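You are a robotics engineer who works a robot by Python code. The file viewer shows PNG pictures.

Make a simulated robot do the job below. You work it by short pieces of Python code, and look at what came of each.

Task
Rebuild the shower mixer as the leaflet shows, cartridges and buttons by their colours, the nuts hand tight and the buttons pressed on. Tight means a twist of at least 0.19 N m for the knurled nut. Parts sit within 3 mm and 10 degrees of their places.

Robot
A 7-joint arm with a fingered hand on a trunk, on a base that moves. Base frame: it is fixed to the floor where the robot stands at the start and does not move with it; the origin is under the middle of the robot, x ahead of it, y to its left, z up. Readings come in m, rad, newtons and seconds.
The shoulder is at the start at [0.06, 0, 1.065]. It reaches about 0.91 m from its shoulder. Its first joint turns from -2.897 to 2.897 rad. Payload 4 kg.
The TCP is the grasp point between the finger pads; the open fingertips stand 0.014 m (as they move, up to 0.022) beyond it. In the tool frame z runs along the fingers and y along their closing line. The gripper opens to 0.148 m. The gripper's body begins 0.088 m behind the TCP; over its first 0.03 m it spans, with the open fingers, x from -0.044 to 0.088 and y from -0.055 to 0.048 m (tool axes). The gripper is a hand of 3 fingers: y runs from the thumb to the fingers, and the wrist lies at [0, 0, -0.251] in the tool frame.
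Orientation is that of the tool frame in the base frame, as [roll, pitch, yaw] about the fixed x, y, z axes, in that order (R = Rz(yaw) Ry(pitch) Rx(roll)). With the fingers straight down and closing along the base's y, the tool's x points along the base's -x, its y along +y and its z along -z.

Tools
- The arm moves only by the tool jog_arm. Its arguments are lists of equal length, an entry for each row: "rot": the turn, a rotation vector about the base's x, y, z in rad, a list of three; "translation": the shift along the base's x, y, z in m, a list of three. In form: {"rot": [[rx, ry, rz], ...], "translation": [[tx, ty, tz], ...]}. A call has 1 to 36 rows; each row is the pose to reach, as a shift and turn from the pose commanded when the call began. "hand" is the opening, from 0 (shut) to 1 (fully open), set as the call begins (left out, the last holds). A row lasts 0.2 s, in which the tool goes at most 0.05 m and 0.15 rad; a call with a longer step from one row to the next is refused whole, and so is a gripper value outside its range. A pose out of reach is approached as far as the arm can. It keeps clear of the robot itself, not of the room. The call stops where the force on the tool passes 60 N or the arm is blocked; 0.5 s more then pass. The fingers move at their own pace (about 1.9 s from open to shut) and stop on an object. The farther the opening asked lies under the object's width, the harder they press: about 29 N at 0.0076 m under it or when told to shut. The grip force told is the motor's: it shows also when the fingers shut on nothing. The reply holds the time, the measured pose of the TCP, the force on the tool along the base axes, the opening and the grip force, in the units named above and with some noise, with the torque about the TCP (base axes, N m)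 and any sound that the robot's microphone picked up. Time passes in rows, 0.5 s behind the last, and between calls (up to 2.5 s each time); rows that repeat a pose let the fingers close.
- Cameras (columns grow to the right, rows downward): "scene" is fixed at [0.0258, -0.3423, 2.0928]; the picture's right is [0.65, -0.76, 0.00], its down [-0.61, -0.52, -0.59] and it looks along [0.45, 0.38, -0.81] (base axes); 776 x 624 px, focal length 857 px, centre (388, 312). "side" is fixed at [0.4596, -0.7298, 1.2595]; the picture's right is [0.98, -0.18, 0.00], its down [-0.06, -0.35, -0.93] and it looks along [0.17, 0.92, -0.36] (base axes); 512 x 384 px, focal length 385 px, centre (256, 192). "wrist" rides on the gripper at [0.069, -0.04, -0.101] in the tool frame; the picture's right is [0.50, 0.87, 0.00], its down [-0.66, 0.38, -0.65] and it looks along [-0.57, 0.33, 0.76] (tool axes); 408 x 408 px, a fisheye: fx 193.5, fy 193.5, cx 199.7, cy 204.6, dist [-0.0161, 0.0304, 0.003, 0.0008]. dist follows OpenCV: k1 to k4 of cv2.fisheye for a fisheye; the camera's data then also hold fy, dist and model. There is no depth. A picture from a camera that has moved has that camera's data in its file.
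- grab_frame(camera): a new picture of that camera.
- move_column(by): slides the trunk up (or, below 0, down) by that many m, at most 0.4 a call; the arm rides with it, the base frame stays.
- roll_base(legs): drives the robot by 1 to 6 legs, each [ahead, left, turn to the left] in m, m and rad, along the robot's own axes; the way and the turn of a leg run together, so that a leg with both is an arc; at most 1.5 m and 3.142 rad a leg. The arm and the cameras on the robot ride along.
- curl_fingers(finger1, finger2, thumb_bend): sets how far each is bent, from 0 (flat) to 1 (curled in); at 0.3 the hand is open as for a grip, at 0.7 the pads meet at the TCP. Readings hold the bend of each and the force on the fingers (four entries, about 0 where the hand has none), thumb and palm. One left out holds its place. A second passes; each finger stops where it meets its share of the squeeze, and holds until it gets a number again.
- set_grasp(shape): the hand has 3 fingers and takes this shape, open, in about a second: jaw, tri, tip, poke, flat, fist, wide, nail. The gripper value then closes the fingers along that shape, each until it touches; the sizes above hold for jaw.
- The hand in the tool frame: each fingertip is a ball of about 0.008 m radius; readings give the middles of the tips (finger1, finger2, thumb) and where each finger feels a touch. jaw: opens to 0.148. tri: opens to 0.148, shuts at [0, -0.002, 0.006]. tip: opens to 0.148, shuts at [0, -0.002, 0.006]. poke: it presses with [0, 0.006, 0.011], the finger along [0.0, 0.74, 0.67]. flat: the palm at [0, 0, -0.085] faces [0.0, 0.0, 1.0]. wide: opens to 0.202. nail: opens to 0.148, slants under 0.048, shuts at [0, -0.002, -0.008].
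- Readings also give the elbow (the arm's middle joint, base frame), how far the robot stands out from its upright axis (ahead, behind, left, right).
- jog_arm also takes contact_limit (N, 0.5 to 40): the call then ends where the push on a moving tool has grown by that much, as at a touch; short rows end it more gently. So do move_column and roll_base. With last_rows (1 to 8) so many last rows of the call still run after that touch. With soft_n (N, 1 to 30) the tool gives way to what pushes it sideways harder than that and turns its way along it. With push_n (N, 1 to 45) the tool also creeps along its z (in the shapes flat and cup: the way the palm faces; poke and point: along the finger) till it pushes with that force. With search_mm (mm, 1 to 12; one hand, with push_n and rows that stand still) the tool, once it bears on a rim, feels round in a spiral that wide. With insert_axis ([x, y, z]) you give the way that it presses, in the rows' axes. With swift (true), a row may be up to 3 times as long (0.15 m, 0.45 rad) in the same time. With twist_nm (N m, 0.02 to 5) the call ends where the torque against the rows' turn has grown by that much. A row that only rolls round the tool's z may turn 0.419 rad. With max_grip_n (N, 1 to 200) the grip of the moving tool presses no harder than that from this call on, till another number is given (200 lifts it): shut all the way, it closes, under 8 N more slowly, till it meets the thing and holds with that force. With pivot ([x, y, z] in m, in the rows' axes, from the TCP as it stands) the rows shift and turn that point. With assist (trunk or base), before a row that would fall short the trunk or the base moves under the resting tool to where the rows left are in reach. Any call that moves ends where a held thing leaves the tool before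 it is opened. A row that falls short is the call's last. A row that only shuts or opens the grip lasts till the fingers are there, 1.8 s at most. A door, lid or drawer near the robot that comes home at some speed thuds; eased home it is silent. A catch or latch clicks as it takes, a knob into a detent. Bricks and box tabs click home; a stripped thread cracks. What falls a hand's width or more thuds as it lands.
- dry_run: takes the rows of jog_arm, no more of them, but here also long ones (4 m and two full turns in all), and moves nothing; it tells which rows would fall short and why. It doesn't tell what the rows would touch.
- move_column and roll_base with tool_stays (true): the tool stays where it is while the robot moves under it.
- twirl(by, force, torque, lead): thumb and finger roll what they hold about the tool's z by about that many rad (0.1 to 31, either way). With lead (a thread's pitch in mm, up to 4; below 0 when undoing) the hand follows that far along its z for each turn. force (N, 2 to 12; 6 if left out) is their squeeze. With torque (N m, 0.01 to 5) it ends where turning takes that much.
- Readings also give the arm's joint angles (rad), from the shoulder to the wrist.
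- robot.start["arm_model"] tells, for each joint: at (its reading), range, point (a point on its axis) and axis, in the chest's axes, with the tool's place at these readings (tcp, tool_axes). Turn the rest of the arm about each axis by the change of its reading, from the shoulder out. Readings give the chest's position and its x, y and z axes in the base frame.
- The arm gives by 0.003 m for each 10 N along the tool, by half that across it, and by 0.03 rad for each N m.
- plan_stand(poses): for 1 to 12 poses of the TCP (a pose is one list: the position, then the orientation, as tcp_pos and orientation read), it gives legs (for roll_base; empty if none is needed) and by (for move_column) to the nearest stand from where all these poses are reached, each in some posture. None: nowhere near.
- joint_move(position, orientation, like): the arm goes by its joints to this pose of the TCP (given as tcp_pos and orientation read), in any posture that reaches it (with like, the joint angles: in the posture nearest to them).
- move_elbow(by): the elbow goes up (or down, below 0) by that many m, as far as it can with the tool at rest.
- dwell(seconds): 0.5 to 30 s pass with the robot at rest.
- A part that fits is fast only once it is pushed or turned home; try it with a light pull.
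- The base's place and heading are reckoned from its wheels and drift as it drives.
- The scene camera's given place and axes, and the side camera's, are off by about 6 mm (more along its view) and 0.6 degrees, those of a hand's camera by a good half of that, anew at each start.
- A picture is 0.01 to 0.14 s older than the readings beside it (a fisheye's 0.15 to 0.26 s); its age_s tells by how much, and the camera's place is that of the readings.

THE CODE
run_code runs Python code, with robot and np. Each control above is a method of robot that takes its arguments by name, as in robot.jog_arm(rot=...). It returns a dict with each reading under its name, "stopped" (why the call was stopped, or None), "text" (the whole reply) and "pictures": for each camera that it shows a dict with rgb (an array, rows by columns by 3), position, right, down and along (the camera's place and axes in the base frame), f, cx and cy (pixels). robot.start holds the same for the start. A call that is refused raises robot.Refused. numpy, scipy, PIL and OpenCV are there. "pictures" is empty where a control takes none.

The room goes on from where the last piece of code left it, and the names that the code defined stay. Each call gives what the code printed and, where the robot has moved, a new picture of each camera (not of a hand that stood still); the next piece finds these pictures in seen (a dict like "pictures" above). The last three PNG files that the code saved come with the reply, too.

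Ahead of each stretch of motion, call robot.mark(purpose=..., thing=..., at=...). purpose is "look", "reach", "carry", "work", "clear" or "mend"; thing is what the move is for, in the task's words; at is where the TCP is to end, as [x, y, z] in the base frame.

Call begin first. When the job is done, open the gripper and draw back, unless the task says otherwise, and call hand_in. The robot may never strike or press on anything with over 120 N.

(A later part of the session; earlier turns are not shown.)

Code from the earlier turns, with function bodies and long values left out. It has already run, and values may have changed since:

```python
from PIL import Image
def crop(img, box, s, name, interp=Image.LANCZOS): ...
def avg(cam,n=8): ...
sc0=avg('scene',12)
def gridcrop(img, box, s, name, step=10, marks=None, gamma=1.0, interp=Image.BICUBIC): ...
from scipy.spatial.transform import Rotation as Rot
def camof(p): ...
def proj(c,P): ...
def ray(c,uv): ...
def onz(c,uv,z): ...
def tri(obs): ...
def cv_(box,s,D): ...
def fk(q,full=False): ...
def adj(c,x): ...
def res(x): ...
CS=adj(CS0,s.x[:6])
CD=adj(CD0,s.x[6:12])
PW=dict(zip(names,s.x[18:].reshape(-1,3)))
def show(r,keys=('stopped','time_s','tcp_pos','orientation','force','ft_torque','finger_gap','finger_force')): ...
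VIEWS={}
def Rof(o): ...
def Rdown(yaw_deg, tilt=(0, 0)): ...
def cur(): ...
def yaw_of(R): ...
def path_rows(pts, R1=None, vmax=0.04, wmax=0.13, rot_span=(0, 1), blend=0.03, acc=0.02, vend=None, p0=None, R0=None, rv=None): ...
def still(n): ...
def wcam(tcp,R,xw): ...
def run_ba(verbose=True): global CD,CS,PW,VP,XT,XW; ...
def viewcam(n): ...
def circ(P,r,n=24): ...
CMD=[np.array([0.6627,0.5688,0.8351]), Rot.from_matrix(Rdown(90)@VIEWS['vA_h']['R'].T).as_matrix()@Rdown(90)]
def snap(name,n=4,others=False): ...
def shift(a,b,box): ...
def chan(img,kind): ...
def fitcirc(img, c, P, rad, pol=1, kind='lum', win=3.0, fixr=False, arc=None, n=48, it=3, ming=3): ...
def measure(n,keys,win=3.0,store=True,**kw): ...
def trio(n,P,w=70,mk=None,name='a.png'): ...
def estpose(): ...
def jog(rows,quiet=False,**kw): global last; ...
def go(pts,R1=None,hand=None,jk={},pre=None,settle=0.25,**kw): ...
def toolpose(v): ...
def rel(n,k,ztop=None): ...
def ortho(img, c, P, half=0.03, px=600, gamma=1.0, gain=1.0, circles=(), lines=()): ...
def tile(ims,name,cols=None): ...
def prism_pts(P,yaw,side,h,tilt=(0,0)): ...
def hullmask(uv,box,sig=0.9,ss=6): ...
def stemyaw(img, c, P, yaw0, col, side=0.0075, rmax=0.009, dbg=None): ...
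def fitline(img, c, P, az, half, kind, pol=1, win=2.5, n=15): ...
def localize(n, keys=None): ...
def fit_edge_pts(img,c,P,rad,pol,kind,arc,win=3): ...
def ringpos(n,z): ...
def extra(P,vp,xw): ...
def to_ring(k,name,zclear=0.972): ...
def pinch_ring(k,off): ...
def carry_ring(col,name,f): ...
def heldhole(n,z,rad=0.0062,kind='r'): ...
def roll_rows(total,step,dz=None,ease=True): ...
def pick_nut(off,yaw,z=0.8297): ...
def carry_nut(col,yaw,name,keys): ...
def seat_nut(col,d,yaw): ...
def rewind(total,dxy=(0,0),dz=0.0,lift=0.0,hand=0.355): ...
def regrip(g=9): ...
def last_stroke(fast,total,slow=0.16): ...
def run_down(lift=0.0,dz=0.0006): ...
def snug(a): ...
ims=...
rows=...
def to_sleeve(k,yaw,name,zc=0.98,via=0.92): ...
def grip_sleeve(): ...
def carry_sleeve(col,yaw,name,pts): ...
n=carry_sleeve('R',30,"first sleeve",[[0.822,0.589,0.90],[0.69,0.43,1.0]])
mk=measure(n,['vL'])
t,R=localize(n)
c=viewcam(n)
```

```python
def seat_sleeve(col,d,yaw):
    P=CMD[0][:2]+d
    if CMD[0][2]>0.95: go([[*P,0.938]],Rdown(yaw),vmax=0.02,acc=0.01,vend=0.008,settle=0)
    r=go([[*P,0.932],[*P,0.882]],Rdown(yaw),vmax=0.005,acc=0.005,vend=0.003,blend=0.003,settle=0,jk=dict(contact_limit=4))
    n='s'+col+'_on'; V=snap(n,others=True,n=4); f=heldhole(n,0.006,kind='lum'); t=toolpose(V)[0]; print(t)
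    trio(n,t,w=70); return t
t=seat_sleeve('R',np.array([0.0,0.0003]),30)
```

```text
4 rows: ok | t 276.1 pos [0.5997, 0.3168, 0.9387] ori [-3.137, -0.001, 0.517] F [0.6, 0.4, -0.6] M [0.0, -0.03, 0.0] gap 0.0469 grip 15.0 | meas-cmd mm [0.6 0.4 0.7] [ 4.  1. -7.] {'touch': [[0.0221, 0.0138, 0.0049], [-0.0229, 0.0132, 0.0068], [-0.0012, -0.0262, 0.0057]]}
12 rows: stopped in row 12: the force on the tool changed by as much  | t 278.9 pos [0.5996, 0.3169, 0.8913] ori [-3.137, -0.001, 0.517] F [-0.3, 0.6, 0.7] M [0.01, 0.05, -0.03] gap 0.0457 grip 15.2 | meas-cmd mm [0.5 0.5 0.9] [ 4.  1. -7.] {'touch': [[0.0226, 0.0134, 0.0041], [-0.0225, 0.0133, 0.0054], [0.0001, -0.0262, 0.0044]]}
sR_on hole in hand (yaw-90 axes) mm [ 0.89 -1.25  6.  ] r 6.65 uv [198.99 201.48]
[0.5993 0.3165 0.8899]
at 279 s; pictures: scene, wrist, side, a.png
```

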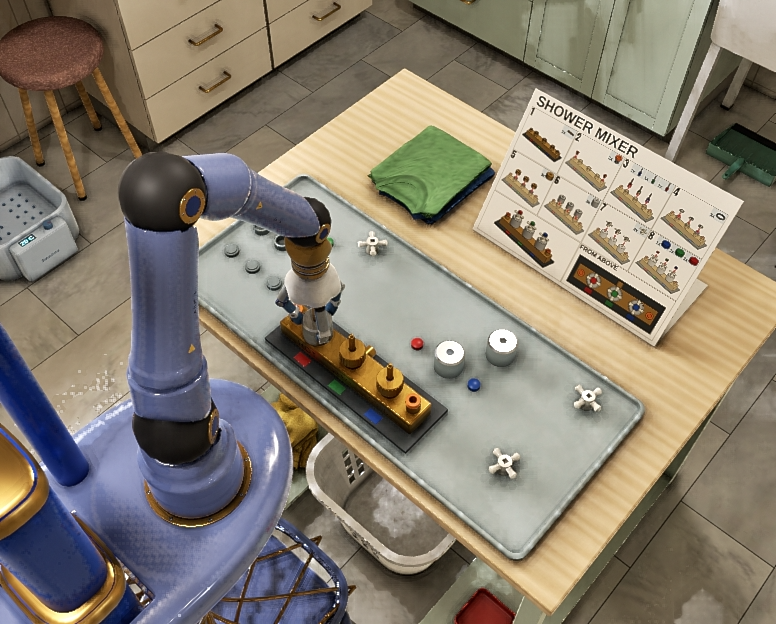

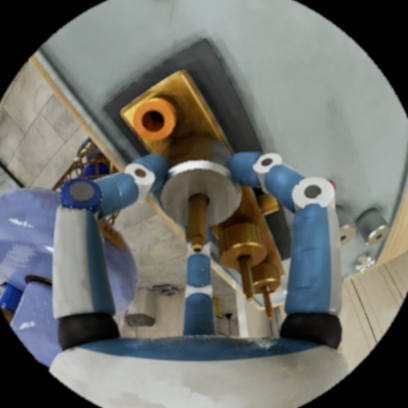

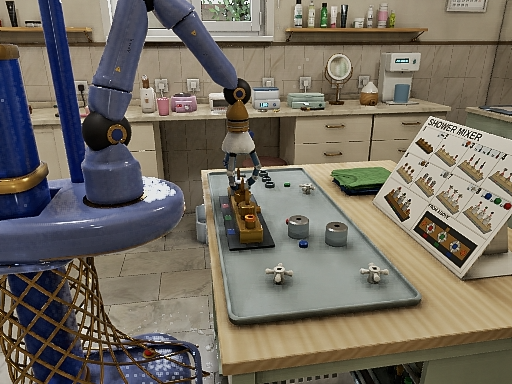

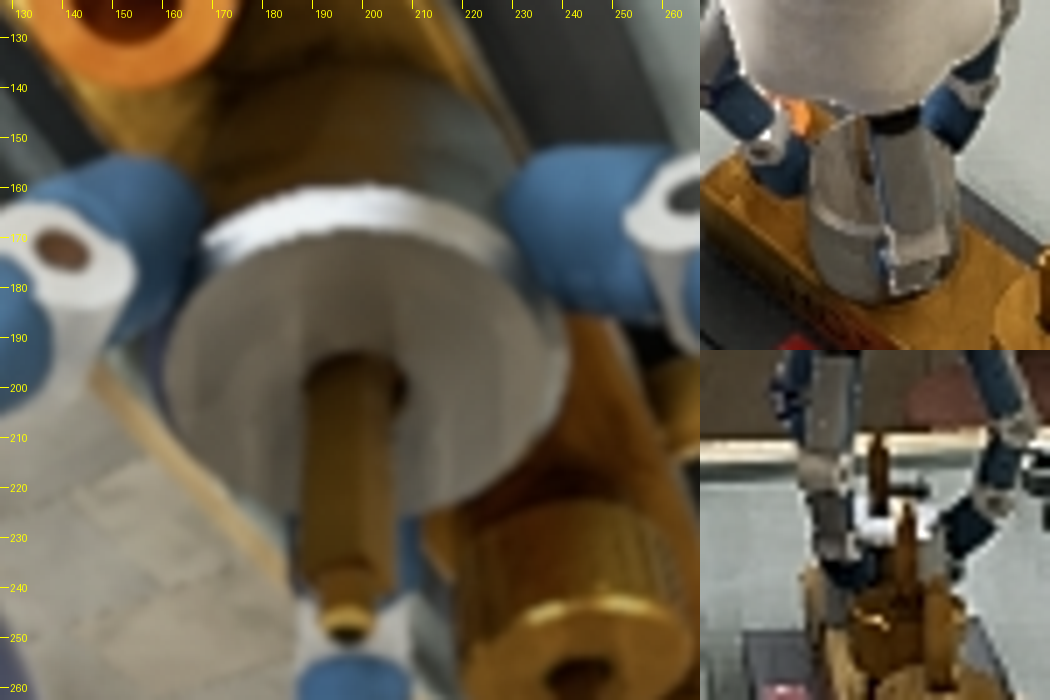

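```python
to_sleeve('sl2',30,"second sleeve",zc=0.985,via=0.945)
```

```text
15 rows: ok | t 283.2 pos [0.7233, 0.1172, 0.8451] ori [-3.137, -0.001, 0.517] F [-0.1, 0.2, -0.5] M [0.0, 0.02, -0.02] gap 0.0644 grip 0.1 | meas-cmd mm [ 0.2 -1.4 -0.4] [ 4.  1. -7.] {}
[-0.065, 0.682, -0.45, 1.784, 0.41, 0.771, 0.459]
sl2_d sl2 d mm [-0.5  0.9] r 6.6 n 39 res 0.08 uv [197.7 200.5]
sl2_d tcp [0.7236 0.1183 0.8441] minus cmd mm [ 0.5 -0.3 -1.4] yaw 29.59 tilt [-1.4  5.6] res [0.1 0. ]
sl2_d hole in hand (yaw-90 axes) mm [-0.43 -0.59  6.5 ] r 6.62 uv [197.68 200.48]
at 283 s; pictures: scene, wrist, side, a.png
```

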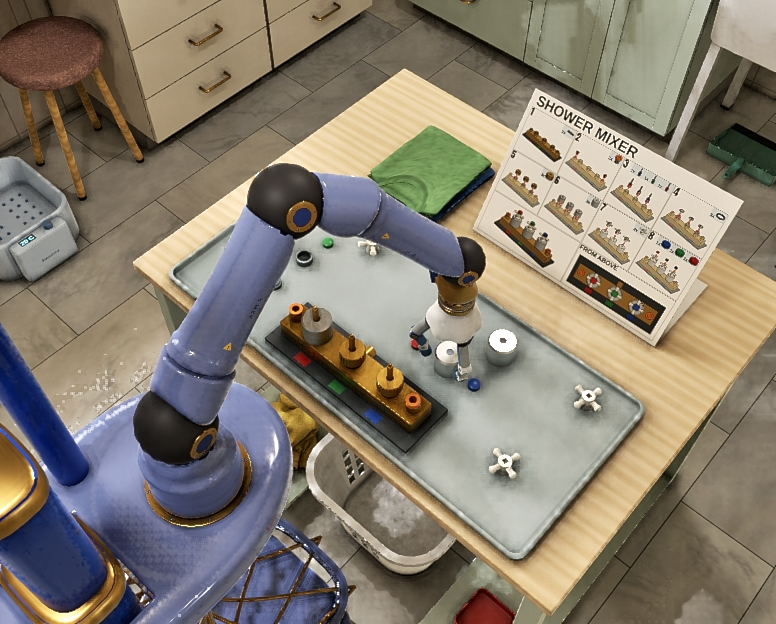

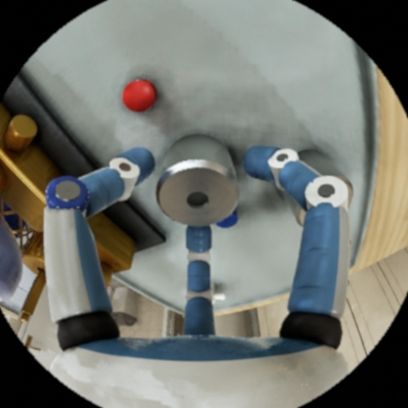

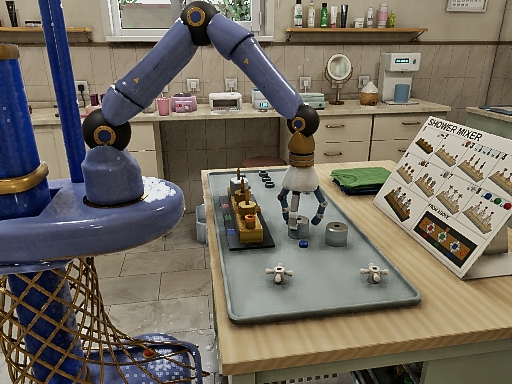

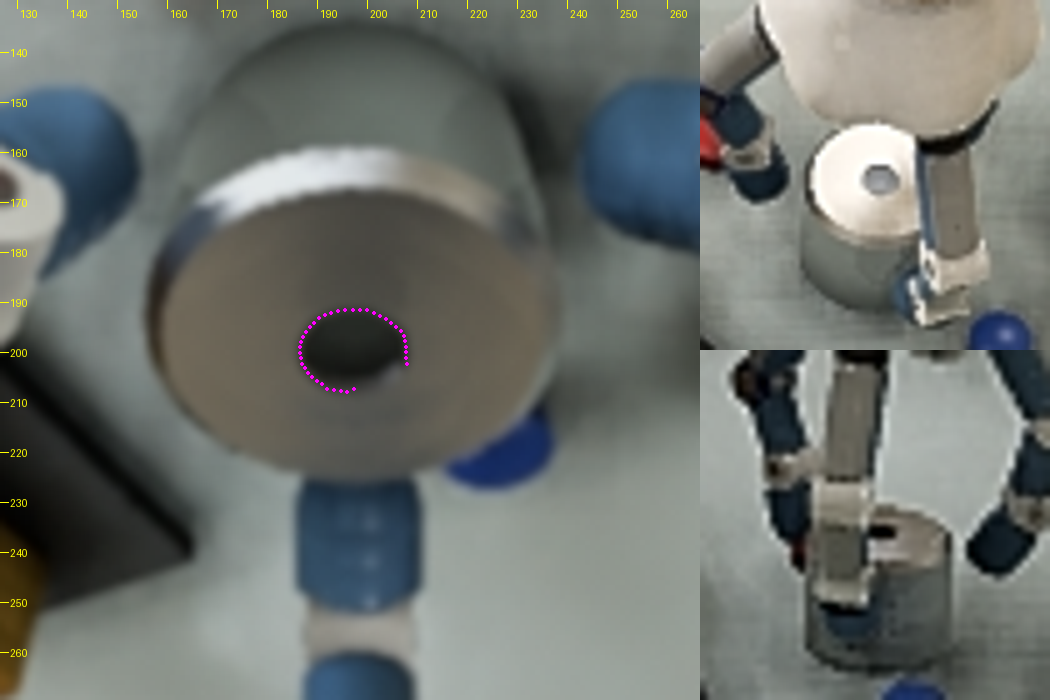

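```python
def carry_sleeve(col,yaw,name,pts):
    robot.mark(purpose="carry",thing=name,at=[*map(float,PW['h'+col][:2]),0.89])
    P=PW['h'+col][:2]+[0.0,0.0002]
    r=go(pts+[[*P,1.005],[*P,0.94]],Rdown(yaw),blend=0.035,vmax=0.04,acc=0.012,vend=0.007,rot_span=(0.1,0.9)); print(r['fingertips'],r['finger forces'])
    n='s'+col+'_hov'; V=snap(n,others=True,n=6); heldhole(n,0.006,kind='lum'); return n
grip_sleeve()
n=carry_sleeve('G',30,"second sleeve",[[*CMD[0][:2],0.99]])
V=VIEWS[n]; c=viewcam(n); PW['slR']=PW['hR']+[0,0,0.020]; PW['slG']=PW['hG']+[0,0,0.020]; PW['slB']=PW['hB']+[0,0,0.020]
print(toolpose(V)[0])
gridcrop(VIEWS[n]['w']['rgb'],(40,20,360,300),3.4,'a.png',step=20,marks=[proj(c,PW[k])[0]-0.5 for k in PW]+list(proj(c,circ(PW['slR'],0.0235))-0.5)+list(proj(c,circ(PW['nutB'],0.0214))-0.5)+[proj(c,PW['h'+k]+[0,0,0.0545])[0]-0.5 for k in 'RGB'])
```

```text
2 rows: ok | t 284.9 pos [0.7232, 0.1172, 0.8452] ori [-3.137, -0.002, 0.517] F [-0.3, 0.6, 0.5] M [0.02, -0.01, 0.01] gap 0.049 grip 15.0 | meas-cmd mm [ 0.1 -1.4 -0.3] [ 5.  1. -7.] {'mean force': [-0.26, 0.02, 0.26], 'touch': [[0.0237, 0.0148, 0.005], [-0.0215, 0.0135, 0.0053], [0.0012, -0.0268, 0.0047]]}
[[0.027, 0.0154, 0.0055], [-0.0268, 0.0144, 0.0053], [-0.0001, -0.0314, 0.0047]] [12.6, 12.8, 0.0, 0.1, 12.2, 0.1]
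14 rows: ok | t 288.0 pos [0.5964, 0.2312, 0.9399] ori [-3.137, -0.001, 0.517] F [0.4, -0.3, -1.4] M [-0.03, 0.0, 0.0] gap 0.049 grip 14.6 | meas-cmd mm [-1.   0.3 -0.1] [ 4.  1. -7.] {'touch': [[0.023, 0.0142, 0.0053], [-0.0222, 0.0133, 0.0053], [0.0015, -0.0255, 0.0051]]}
[[0.0274, 0.0158, 0.0052], [-0.0255, 0.0161, 0.0053], [-0.0001, -0.0314, 0.0047]] [13.3, 12.4, 0.1, 0.0, 12.7, 0.1]
sG_hov hole in hand (yaw-90 axes) mm [0.79 0.44 6.  ] r 6.62 uv [200.21 199.61]
[0.5973 0.2308 0.9387]
at 288 s; pictures: scene, wrist, side, a.png
```

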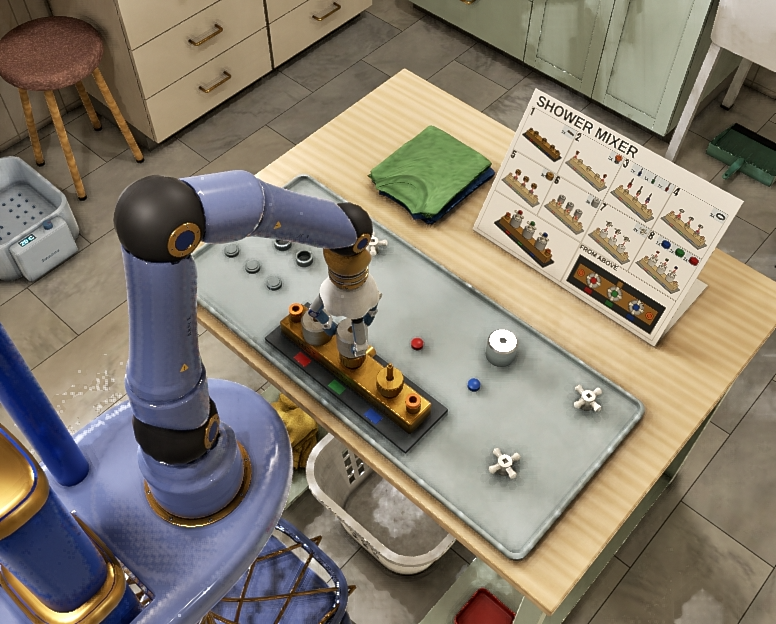

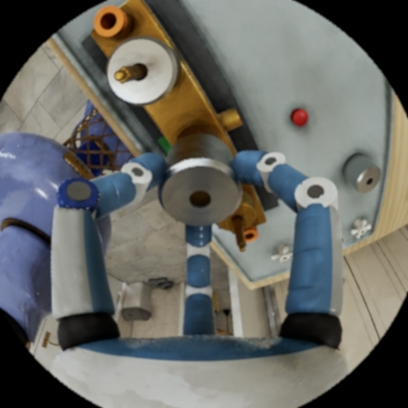

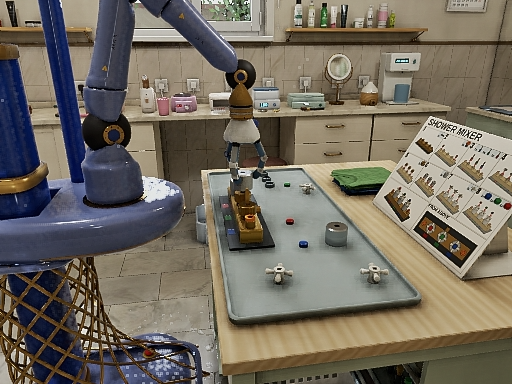

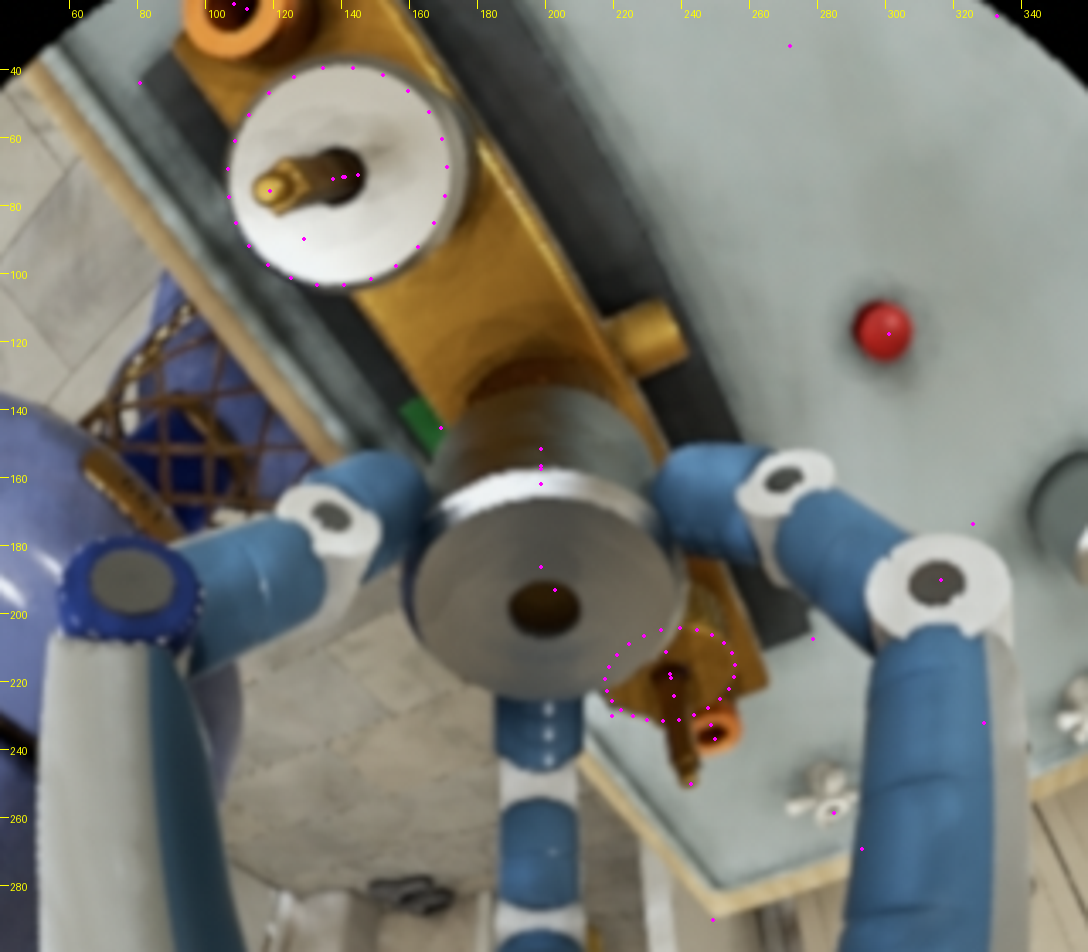

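```python
t=seat_sleeve('G',np.array([-0.0003,0.0006]),30)
```

```text
13 rows: stopped in row 13: the force on the tool changed by as much  | t 291.1 pos [0.5972, 0.2311, 0.8912] ori [-3.135, -0.001, 0.517] F [-0.9, 0.5, 1.5] M [0.02, 0.05, 0.0] gap 0.0457 grip 14.8 | meas-cmd mm [ 0.1 -0.4  0.8] [ 6.  2. -7.] {'touch': [[0.023, 0.0139, 0.0042], [-0.0215, 0.0133, 0.0045], [0.0002, -0.0258, 0.0053]]}
sG_on hole in hand (yaw-90 axes) mm [ 0.96 -0.01  6.  ] r 6.7 uv [200.09 200.2 ]
[0.5973 0.2311 0.8895]
at 291 s; pictures: scene, wrist, side, a.png
```

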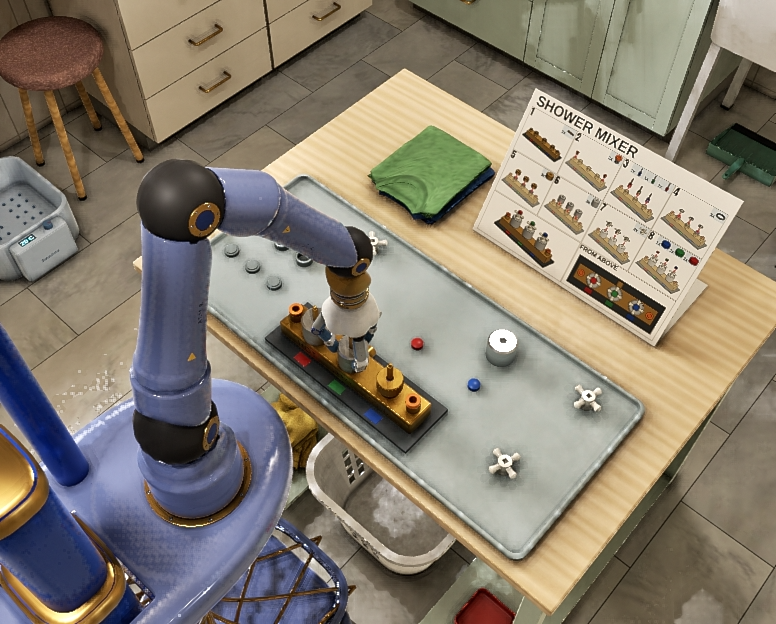

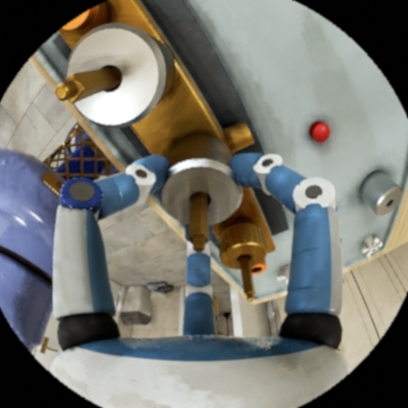

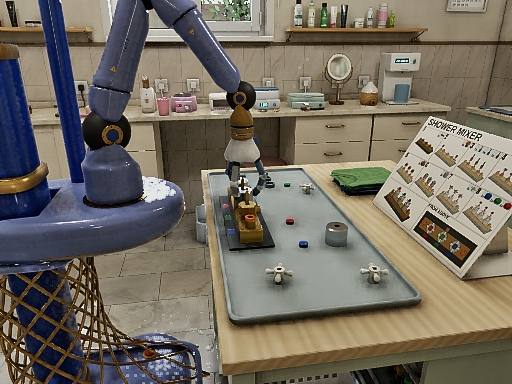

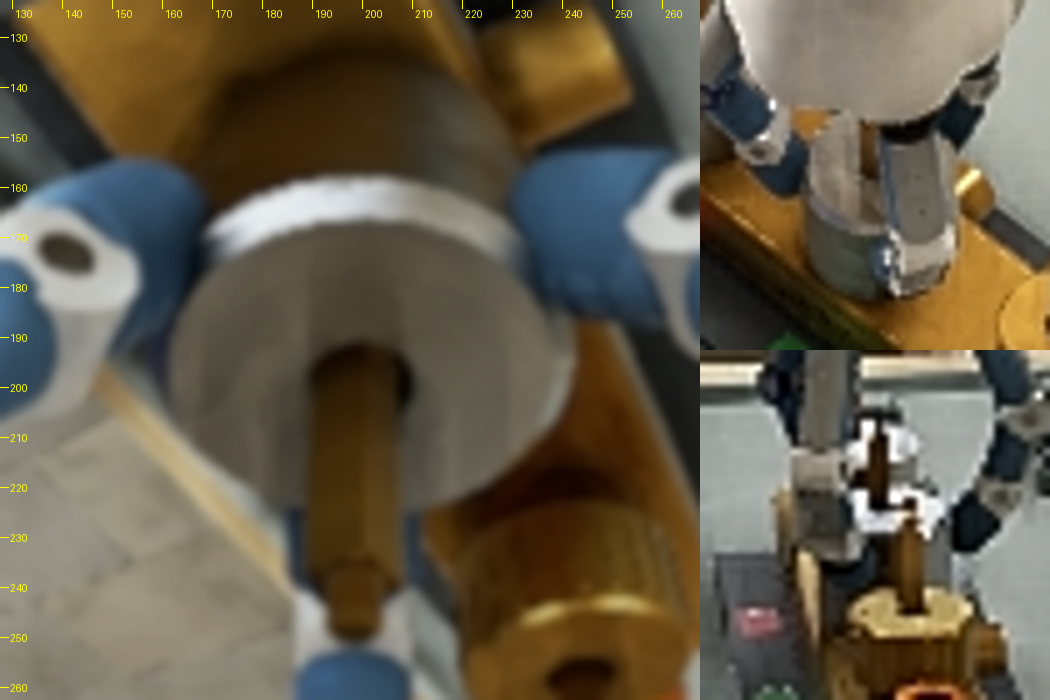

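```python
to_sleeve('sl3',30,"third sleeve",zc=0.988,via=0.945)
f=heldhole('sl3_d',0.006,kind='lum'); assert np.linalg.norm(f['P'][:2])<0.0025
grip_sleeve()
n=carry_sleeve('B',30,"third sleeve",[[*CMD[0][:2],0.985]])
V=VIEWS[n]; c=viewcam(n); print(toolpose(V)[0])
gridcrop(VIEWS[n]['w']['rgb'],(40,20,360,300),3.4,'a.png',step=20,marks=[proj(c,PW[k])[0]-0.5 for k in PW]+list(proj(c,circ(PW['slG'],0.0235))-0.5)+[proj(c,PW['h'+k]+[0,0,0.0545])[0]-0.5 for k in 'RGB'])
```

```text
16 rows: ok | t 295.4 pos [0.8024, 0.0628, 0.8447] ori [-3.137, -0.001, 0.517] F [-0.6, -0.6, 1.1] M [0.03, -0.02, -0.03] gap 0.0638 grip 0.0 | meas-cmd mm [-0.6 -1.2 -0.8] [ 4.  1. -7.] {}
[0.07, 0.911, -0.436, 1.332, 0.414, 0.991, 0.468]
sl3_d sl3 d mm [-0.5  1.5] r 6.5 n 39 res 0.08 uv [196.8 199.1]
sl3_d tcp [0.8034 0.0623 0.844 ] minus cmd mm [ 0.3 -1.7 -1.5] yaw 29.63 tilt [-1.   5.4] res [0.1 0. ]
sl3_d hole in hand (yaw-90 axes) mm [-1.51  0.2   6.67] r 6.55 uv [196.78 199.13]
sl3_d hole in hand (yaw-90 axes) mm [-1.25 -0.27  6.  ] r 6.59 uv [196.78 199.11]
2 rows: ok | t 297.1 pos [0.8026, 0.0628, 0.845] ori [-3.137, -0.002, 0.517] F [-0.7, -0.4, -0.6] M [-0.03, 0.01, 0.0] gap 0.0488 grip 14.7 | meas-cmd mm [-0.4 -1.2 -0.5] [ 5.  1. -7.] {'mean force': [-0.11, 0.04, 0.11], 'touch': [[0.0223, 0.0135, 0.0051], [-0.0218, 0.0132, 0.0046], [-0.0009, -0.0264, 0.0044]]}
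[[0.0264, 0.0151, 0.0057], [-0.0257, 0.0158, 0.0052], [0.0002, -0.031, 0.006]] [12.5, 13.7, 0.1, 0.1, 12.8, 0.0]
15 rows: ok | t 300.4 pos [0.5959, 0.145, 0.9399] ori [-3.137, -0.002, 0.517] F [-0.5, 1.5, -0.8] M [0.01, 0.01, 0.01] gap 0.0481 grip 15.7 | meas-cmd mm [-0.1 -0.8 -0.1] [ 5.  1. -7.] {'touch': [[0.0221, 0.0142, 0.0051], [-0.0222, 0.0119, 0.005], [-0.0009, -0.0261, 0.0049]]}
[[0.0263, 0.0161, 0.005], [-0.0273, 0.0153, 0.005], [0.0002, -0.031, 0.006]] [12.1, 15.0, 0.0, 0.1, 13.4, 0.0]
sB_hov hole in hand (yaw-90 axes) mm [ 0.47 -1.48  6.  ] r 6.72 uv [198.22 201.47]
[0.5957 0.1449 0.9389]
at 300 s; pictures: scene, wrist, side, a.png
```

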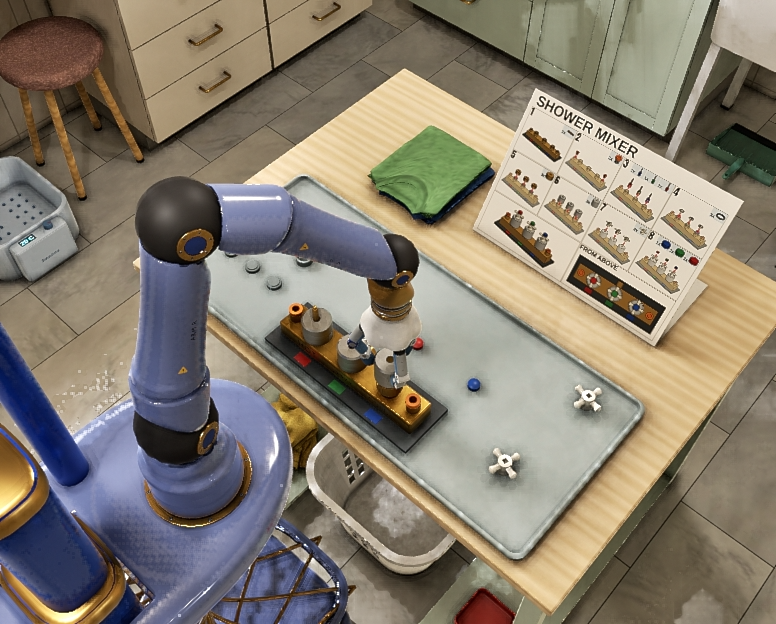

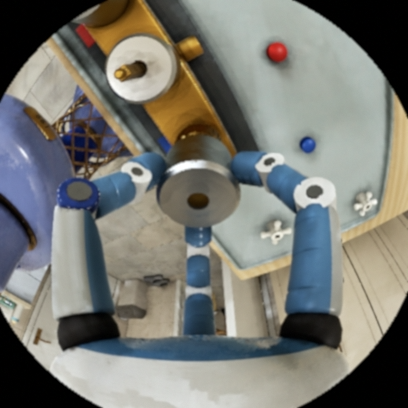

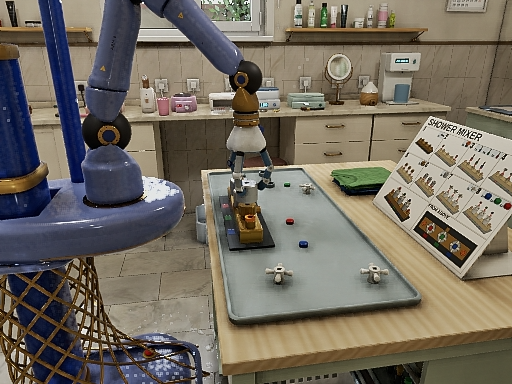

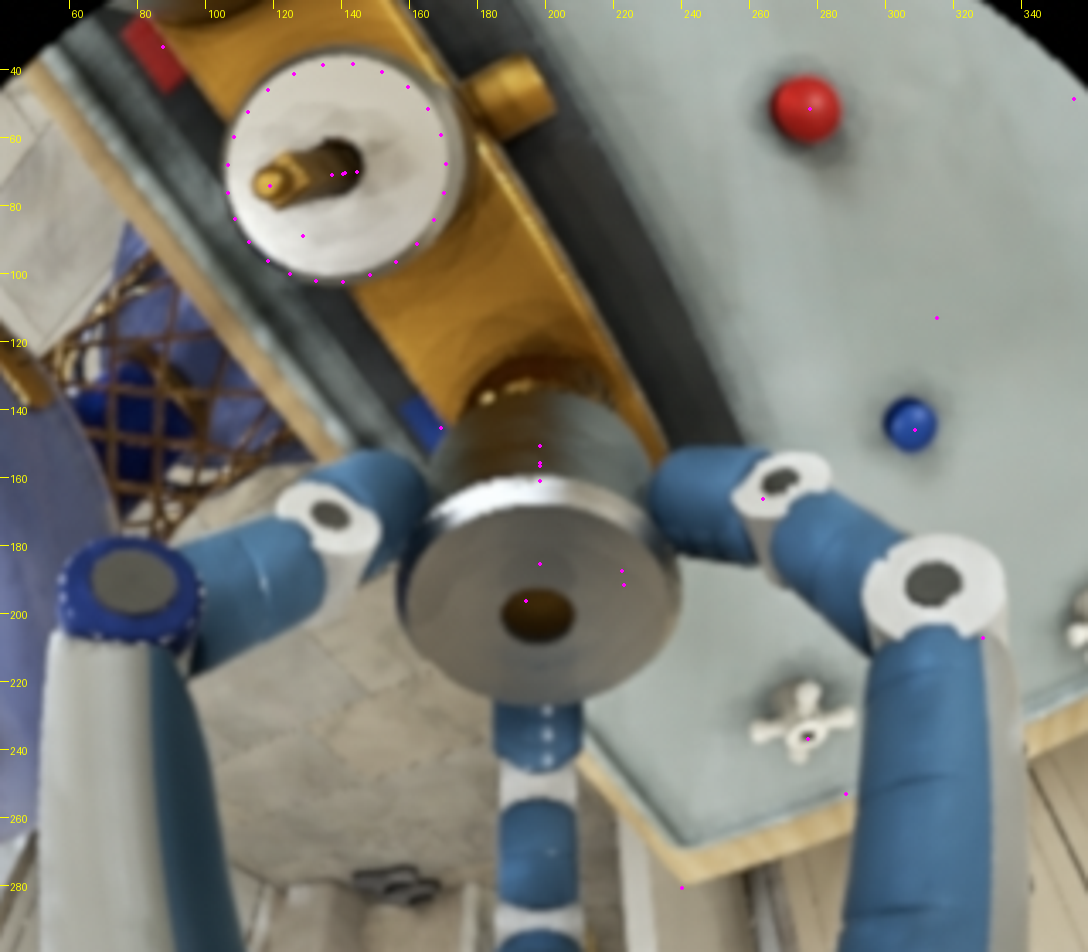

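```python
t=seat_sleeve('B',np.array([0.0008,0.0011]),30)
ims=[]
for n,k in [('n2_h','h1'),('r1_h','h1'),('nC_h','h3'),('nC_d','h3'),('r3_d','h2'),('nC_h','h2')]:
    ims.append(ortho(VIEWS[n]['w']['f32'],viewcam(n),PW[k]+[0,0,-0.007],0.035,420,gamma=1.2,circles=(0.011,0.029)))
for k in ('h1','h3','h2'): ims.append(ortho(sc0['f32'],CS,PW[k]+[0,0,-0.007],0.035,420,gamma=1.2,circles=(0.011,0.029)))
tile(ims,'b.png',3)
gridcrop(VIEWS['r3_d']['w']['rgb'],(0,50,85,160),9,'c.png')
```

```text
13 rows: stopped in row 13: the force on the tool changed by as much  | t 303.4 pos [0.5964, 0.1458, 0.8894] ori [-3.137, -0.001, 0.517] F [0.5, -0.1, 1.2] M [-0.01, 0.01, 0.01] gap 0.0481 grip 14.4 | meas-cmd mm [-0.4 -1.1  0.8] [ 4.  1. -7.] {'touch': [[0.0219, 0.0158, 0.0055], [-0.0229, 0.0128, 0.0058], [-0.0004, -0.0263, 0.0052]]}
sB_on hole in hand (yaw-90 axes) mm [ 1.29 -2.25  6.  ] r 6.74 uv [198.75 202.78]
[0.5969 0.1459 0.888 ]
at 303 s; pictures: scene, wrist, side, a.png, b.png, c.png
```

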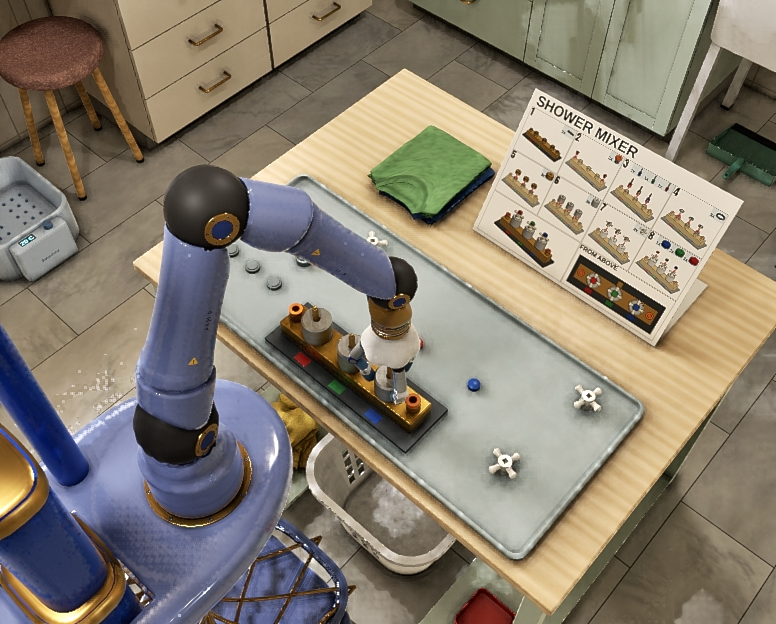

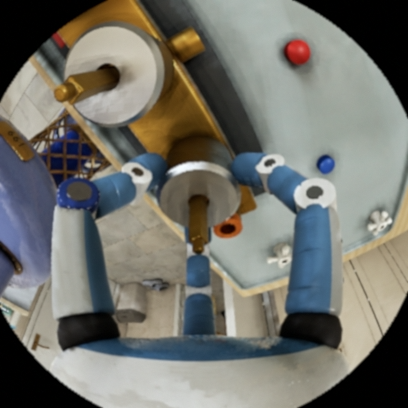

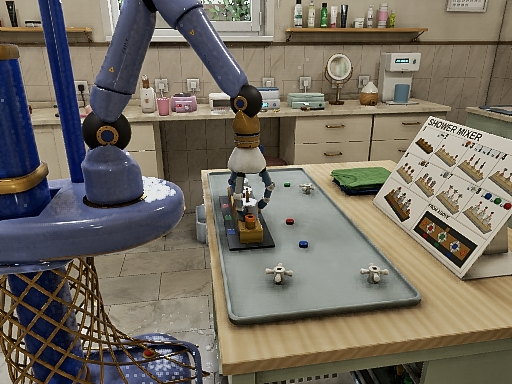

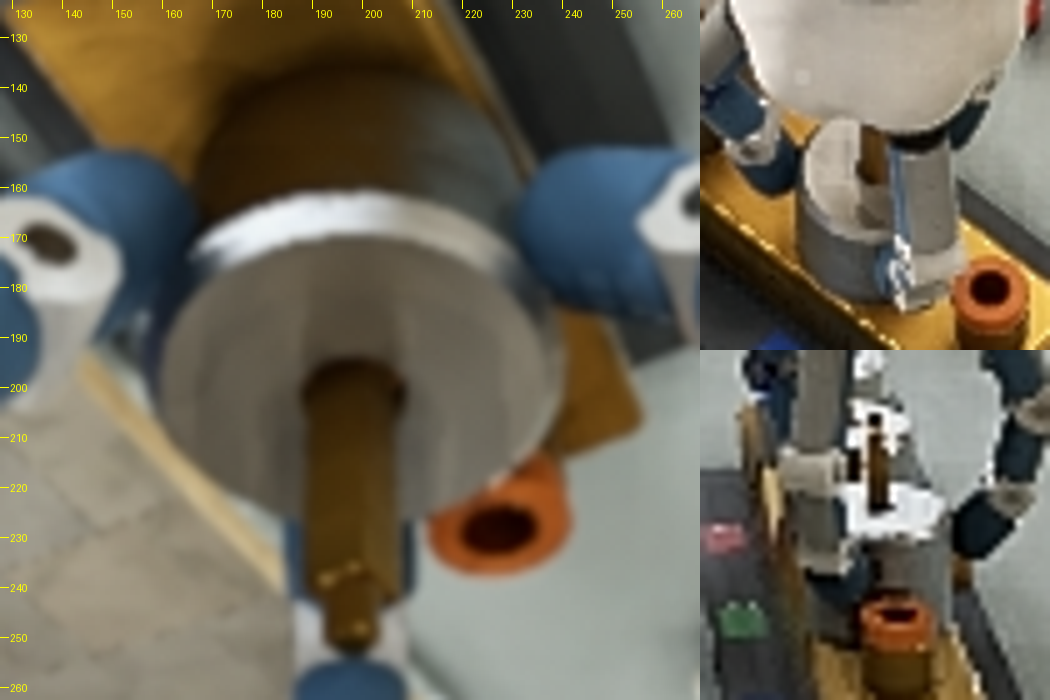

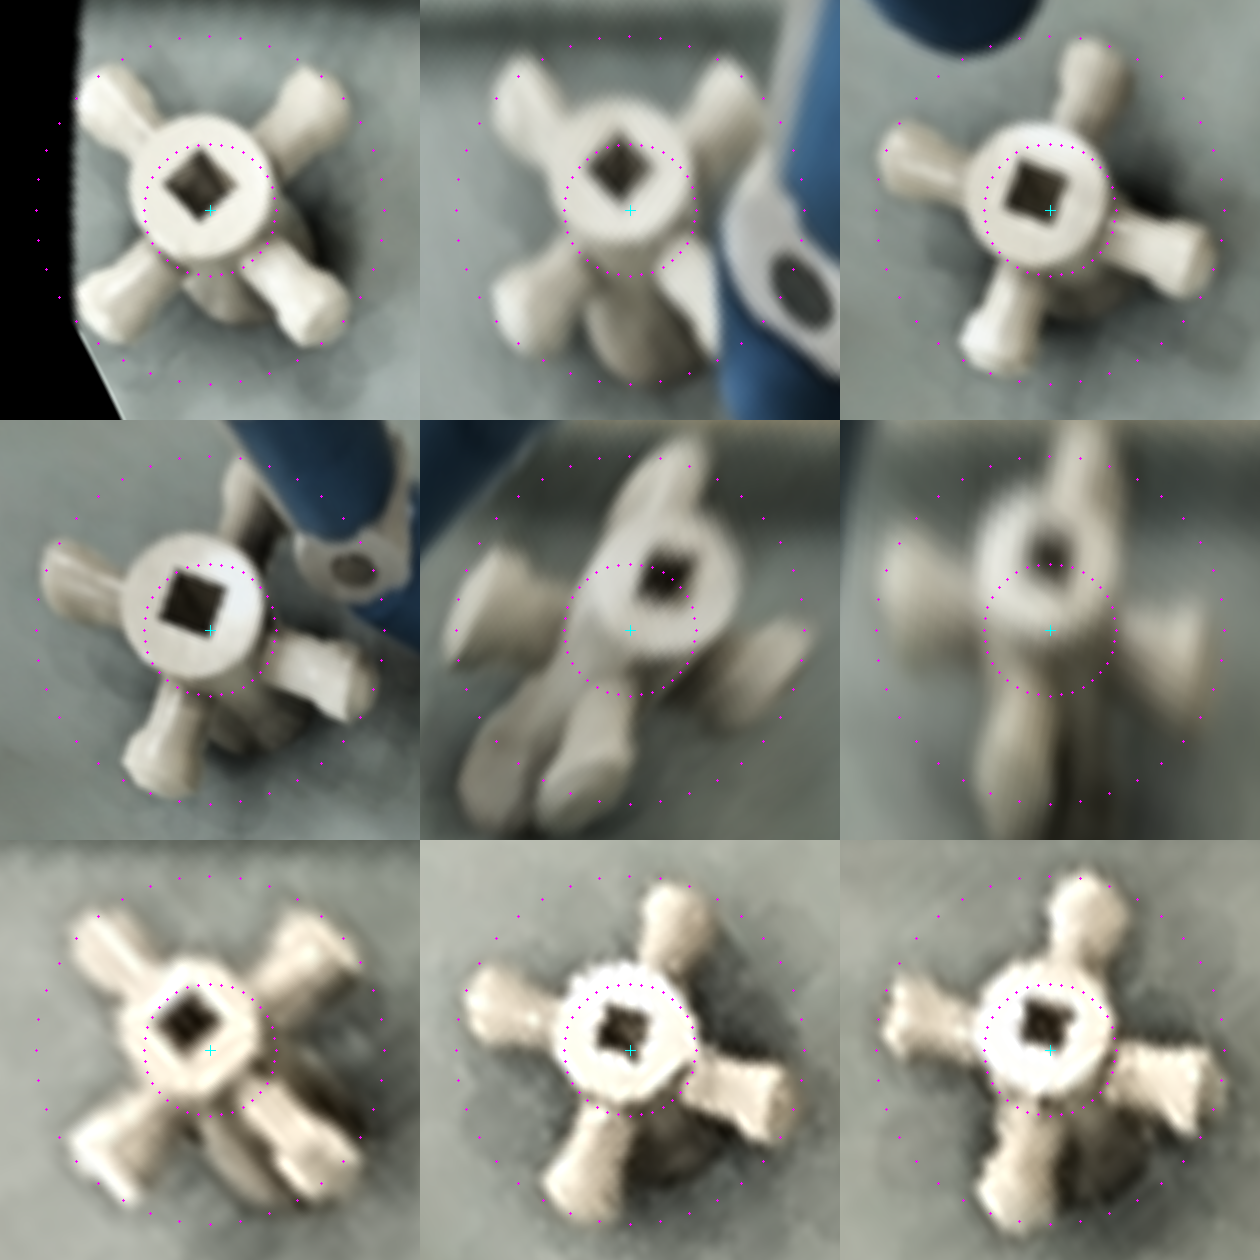

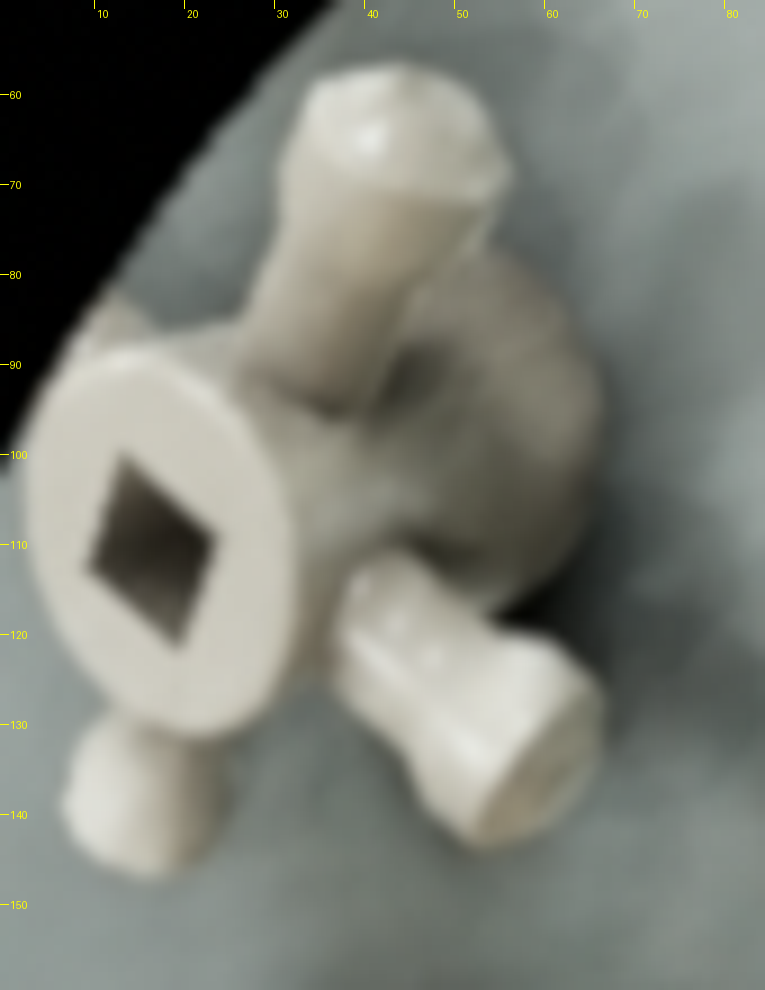

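```python
import inspect
snap('now',4,True)
V=VIEWS['now']
print(V.keys(), V['w'].keys() if isinstance(V['w'],dict) else type(V['w']), type(V['sc']))
```

```text
dict_keys(['w', 'cam', 'tcp', 'R', 'tips', 'gap', 'q', 't', 'd', 'cmd', 'sc', 'sd']) dict_keys(['position', 'right', 'down', 'along', 'f', 'cx', 'cy', 'fy', 'dist', 'model', 'age_s', 'rgb', 'f32']) <class 'dict'>
at 303 s; pictures: none, as the robot has not moved
```

```python
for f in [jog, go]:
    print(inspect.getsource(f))
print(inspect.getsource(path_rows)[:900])
V=VIEWS['now']
Image.fromarray(V['sc']['rgb']).resize((1164,936),Image.BICUBIC).save('a.png')
ims=[]
for k in ['h1','h2','h3']:
    u=proj(CS,PW[k]-[0,0,0.01])[0].astype(int); ims.append(gridcrop(V['sc']['rgb'],(u[0]-28,u[1]-28,u[0]+28,u[1]+28),7,None,step=0))
for k in ['h1','h2','h3']:
    u=proj(CD,PW[k]-[0,0,0.01])[0].astype(int); ims.append(gridcrop(V['sd']['rgb'],(u[0]-22,u[1]-22,u[0]+22,u[1]+22),392/44,None,step=0))
tile(ims,'b.png',3)
```

```text
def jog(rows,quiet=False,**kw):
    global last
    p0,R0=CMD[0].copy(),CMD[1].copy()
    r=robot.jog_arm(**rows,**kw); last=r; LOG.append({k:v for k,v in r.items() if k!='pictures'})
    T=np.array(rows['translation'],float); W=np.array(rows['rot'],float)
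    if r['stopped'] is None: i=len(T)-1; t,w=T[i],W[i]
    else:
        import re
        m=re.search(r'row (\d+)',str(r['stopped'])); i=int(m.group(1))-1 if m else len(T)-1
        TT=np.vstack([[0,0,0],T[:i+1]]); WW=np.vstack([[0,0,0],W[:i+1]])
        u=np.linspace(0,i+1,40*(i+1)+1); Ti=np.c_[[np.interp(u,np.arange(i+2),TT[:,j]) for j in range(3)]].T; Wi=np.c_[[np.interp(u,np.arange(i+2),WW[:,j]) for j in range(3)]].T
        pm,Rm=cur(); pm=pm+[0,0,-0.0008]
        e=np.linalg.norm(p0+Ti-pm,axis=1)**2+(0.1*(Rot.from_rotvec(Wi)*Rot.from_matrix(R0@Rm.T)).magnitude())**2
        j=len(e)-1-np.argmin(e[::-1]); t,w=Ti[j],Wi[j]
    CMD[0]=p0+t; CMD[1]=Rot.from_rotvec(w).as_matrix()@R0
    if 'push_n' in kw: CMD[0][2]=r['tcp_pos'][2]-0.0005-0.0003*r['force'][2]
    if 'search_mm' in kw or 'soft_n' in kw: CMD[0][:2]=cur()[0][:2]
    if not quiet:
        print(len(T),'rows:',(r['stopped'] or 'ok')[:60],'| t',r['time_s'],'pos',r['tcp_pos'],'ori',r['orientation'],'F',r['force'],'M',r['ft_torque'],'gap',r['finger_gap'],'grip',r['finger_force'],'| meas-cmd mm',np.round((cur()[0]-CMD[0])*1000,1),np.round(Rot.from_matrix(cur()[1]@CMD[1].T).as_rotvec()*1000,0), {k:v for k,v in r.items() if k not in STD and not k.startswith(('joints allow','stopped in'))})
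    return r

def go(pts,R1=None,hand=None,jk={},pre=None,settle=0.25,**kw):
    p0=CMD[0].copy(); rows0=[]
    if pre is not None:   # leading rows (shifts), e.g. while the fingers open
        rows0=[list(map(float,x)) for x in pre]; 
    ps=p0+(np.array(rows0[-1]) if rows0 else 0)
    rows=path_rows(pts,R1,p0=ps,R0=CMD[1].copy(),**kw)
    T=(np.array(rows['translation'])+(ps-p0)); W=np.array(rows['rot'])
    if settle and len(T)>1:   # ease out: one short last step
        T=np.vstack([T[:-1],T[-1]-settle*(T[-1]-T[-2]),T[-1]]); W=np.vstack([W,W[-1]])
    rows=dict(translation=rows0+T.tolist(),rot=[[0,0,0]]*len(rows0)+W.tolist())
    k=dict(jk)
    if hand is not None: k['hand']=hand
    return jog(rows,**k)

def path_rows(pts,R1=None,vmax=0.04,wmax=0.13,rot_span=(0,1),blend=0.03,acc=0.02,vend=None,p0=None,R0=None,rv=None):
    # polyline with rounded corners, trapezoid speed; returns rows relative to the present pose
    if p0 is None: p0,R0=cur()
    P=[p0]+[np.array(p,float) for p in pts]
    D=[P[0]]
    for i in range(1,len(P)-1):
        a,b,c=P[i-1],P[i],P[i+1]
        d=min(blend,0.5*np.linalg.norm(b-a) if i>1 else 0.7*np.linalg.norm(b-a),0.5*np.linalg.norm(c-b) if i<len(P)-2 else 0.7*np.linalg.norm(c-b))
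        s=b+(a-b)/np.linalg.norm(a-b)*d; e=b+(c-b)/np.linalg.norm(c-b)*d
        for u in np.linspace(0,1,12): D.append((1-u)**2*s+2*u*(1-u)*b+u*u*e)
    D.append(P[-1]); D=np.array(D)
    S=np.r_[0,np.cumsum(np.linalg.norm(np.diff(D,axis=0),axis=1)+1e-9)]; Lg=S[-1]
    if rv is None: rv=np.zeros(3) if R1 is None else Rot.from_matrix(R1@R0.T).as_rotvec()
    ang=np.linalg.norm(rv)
at 303 s; pictures: a.png, b.png
```

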